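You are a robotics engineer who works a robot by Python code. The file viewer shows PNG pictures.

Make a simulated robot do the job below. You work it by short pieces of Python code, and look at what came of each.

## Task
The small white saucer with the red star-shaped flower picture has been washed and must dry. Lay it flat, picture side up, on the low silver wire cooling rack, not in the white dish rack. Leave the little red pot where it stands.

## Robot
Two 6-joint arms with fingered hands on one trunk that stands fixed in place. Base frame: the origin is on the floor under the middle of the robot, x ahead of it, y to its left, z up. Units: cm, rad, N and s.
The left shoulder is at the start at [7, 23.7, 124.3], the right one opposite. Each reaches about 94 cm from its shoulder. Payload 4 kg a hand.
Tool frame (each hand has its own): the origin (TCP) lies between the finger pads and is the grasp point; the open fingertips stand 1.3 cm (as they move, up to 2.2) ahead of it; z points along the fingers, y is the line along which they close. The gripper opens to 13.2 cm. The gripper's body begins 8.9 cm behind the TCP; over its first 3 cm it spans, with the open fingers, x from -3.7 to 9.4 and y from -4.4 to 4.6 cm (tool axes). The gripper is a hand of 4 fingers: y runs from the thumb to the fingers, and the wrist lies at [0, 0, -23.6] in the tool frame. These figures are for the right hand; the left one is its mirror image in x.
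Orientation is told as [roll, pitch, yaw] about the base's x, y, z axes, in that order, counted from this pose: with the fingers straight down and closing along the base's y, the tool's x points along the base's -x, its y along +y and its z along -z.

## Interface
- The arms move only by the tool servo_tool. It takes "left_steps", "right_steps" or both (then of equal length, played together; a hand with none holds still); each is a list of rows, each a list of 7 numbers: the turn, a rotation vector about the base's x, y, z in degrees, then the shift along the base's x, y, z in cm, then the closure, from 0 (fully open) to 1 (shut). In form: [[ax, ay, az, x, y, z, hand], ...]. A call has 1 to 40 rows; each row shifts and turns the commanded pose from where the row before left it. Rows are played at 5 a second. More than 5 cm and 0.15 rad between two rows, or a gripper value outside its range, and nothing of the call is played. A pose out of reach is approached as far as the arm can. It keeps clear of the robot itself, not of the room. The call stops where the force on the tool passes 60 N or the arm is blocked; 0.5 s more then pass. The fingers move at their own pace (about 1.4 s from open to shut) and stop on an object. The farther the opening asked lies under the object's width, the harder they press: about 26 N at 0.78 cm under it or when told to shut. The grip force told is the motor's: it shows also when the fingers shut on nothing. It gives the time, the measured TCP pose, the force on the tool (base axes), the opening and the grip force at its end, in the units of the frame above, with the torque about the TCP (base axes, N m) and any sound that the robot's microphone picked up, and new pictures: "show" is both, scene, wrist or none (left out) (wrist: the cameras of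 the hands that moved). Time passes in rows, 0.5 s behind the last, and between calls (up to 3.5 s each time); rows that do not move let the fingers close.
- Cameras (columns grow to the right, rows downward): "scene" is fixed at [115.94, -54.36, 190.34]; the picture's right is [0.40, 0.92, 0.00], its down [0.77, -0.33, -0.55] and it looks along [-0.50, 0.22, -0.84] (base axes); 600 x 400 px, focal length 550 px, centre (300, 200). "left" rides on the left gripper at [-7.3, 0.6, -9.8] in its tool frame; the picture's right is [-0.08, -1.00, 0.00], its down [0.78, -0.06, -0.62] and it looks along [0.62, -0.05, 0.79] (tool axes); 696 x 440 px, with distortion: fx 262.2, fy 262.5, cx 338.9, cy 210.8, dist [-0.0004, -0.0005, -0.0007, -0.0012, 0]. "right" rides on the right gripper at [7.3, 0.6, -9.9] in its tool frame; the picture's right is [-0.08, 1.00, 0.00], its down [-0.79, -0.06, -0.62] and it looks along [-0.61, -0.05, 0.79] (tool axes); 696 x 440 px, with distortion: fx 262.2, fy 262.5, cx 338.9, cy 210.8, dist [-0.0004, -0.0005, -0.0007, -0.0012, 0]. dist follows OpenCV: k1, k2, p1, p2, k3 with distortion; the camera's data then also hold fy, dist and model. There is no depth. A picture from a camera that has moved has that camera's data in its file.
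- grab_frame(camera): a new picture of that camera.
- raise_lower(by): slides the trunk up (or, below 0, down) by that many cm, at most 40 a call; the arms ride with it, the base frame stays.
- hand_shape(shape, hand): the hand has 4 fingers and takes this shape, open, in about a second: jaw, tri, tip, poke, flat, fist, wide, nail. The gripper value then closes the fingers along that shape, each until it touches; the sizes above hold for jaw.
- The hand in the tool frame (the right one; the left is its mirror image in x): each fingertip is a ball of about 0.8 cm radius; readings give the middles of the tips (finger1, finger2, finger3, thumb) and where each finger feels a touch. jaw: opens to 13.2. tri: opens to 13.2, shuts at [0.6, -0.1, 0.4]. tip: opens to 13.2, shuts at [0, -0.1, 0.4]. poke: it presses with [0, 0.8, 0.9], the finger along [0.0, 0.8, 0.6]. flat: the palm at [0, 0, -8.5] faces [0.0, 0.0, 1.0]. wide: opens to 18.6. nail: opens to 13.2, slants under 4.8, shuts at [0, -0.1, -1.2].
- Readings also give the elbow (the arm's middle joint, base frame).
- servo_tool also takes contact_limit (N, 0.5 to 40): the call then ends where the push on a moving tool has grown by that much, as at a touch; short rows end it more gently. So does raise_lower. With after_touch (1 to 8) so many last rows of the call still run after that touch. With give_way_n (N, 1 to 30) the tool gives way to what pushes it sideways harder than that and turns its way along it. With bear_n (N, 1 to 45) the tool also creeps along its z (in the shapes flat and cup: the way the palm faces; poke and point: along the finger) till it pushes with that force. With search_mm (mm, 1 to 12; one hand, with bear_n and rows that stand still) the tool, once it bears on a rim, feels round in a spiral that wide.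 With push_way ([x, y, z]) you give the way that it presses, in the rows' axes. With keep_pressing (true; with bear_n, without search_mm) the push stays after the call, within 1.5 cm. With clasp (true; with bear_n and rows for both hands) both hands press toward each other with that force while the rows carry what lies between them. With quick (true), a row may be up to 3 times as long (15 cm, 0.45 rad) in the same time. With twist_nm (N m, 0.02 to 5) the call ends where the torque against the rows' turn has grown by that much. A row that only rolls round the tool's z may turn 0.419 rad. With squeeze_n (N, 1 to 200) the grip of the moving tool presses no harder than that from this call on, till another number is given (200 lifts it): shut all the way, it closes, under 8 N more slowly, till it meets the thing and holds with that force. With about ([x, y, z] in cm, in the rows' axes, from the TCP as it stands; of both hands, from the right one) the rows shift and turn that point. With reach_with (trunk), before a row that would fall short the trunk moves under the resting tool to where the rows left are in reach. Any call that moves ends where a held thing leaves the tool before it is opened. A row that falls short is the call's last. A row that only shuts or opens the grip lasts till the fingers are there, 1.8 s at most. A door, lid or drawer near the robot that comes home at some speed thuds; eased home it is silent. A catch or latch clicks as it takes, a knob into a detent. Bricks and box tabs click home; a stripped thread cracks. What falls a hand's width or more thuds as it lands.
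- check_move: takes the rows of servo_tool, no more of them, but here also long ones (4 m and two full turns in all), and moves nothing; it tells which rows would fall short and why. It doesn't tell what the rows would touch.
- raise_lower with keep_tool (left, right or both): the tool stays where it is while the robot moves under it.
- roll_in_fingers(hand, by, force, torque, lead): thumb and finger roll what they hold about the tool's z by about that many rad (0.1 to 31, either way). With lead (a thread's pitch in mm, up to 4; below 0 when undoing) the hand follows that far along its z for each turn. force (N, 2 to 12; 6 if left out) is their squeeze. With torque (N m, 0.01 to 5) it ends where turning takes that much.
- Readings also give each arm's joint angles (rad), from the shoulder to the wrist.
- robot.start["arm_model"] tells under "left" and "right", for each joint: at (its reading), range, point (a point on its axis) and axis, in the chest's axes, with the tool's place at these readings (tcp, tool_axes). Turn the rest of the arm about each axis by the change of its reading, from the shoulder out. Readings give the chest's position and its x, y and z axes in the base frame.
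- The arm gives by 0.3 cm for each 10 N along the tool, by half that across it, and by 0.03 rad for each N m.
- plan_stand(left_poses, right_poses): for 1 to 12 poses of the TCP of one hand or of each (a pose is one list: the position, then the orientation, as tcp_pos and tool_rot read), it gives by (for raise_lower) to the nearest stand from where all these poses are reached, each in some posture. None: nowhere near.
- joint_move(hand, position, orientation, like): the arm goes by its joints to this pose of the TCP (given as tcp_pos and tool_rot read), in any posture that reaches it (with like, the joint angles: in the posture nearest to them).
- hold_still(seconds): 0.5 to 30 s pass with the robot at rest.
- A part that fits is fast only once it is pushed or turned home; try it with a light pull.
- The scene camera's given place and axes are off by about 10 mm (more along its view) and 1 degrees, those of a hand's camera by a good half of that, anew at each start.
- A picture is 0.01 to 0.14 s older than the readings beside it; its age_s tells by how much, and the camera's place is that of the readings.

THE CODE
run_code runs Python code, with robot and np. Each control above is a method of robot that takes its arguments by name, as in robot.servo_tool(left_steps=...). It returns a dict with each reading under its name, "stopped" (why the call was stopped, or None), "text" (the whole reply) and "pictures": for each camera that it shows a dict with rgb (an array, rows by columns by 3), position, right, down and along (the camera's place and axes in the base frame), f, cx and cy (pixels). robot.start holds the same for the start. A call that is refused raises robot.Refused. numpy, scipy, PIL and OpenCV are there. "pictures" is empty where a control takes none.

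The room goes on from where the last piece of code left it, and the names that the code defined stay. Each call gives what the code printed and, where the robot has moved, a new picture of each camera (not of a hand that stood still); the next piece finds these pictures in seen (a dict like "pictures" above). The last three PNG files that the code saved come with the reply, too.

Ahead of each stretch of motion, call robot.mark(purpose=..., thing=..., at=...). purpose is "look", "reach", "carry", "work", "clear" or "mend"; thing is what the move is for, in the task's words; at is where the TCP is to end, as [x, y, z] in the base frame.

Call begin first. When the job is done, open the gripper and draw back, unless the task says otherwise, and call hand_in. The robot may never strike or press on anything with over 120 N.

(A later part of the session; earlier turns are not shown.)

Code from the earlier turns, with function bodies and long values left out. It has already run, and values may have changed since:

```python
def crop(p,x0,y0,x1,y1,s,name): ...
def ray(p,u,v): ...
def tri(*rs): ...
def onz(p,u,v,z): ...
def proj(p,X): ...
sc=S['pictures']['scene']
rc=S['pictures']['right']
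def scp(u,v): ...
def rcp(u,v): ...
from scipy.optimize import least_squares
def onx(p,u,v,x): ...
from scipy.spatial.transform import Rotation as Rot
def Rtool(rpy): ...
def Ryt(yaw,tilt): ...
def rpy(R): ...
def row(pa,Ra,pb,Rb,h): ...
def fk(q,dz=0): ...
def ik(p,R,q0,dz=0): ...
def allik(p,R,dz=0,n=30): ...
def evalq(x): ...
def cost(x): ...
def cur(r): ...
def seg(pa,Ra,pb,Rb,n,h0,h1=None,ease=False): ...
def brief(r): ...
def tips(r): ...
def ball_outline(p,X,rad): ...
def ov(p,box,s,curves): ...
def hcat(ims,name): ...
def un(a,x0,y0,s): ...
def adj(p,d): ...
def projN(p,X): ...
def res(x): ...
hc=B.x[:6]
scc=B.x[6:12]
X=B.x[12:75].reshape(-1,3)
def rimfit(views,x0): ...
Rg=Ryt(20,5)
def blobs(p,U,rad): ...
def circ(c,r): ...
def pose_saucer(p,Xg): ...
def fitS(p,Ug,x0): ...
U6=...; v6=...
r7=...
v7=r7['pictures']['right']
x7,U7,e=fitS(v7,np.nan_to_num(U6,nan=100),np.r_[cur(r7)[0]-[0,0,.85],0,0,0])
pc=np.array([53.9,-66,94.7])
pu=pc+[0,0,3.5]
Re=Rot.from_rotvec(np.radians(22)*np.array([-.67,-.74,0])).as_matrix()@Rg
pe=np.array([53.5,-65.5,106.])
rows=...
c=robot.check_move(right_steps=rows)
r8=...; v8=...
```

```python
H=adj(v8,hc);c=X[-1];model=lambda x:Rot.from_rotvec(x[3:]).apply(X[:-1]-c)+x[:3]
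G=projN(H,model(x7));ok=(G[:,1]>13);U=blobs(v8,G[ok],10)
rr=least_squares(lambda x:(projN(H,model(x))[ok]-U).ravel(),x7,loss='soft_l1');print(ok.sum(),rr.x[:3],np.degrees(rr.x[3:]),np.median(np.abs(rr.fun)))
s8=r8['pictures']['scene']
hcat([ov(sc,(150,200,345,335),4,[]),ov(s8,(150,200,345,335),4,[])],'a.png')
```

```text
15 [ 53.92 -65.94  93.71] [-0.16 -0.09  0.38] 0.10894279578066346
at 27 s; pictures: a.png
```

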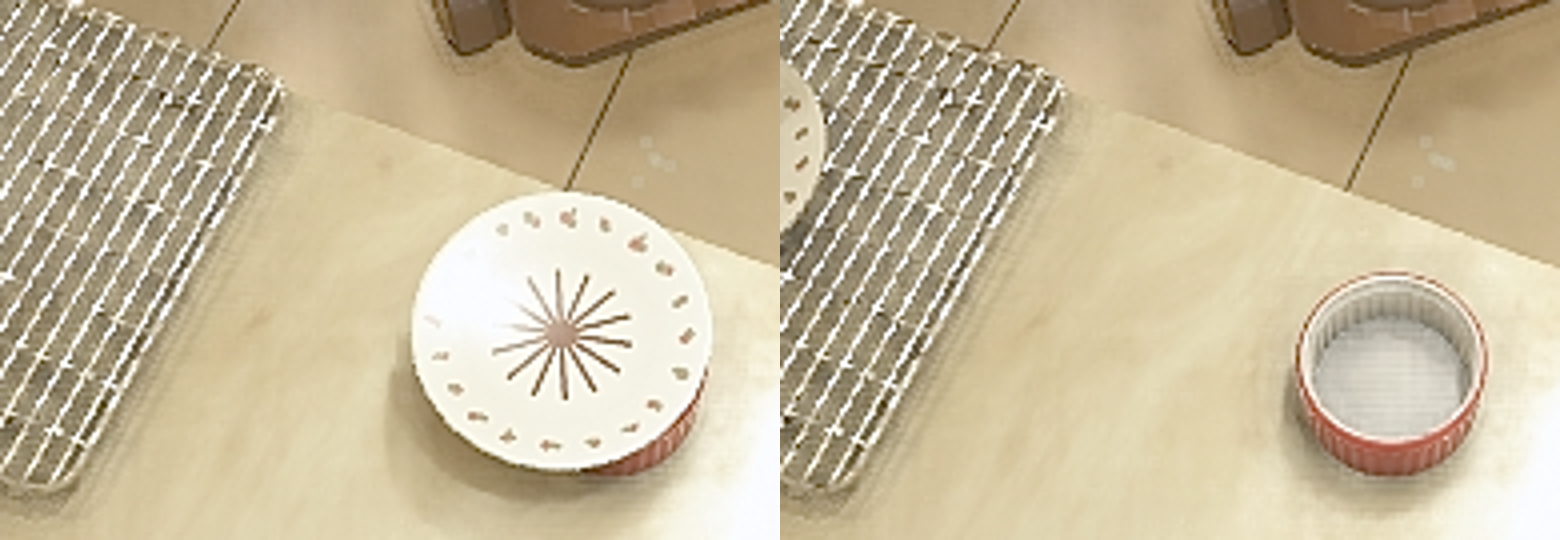

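Request:
hand_in()

```text
Handed in.
```

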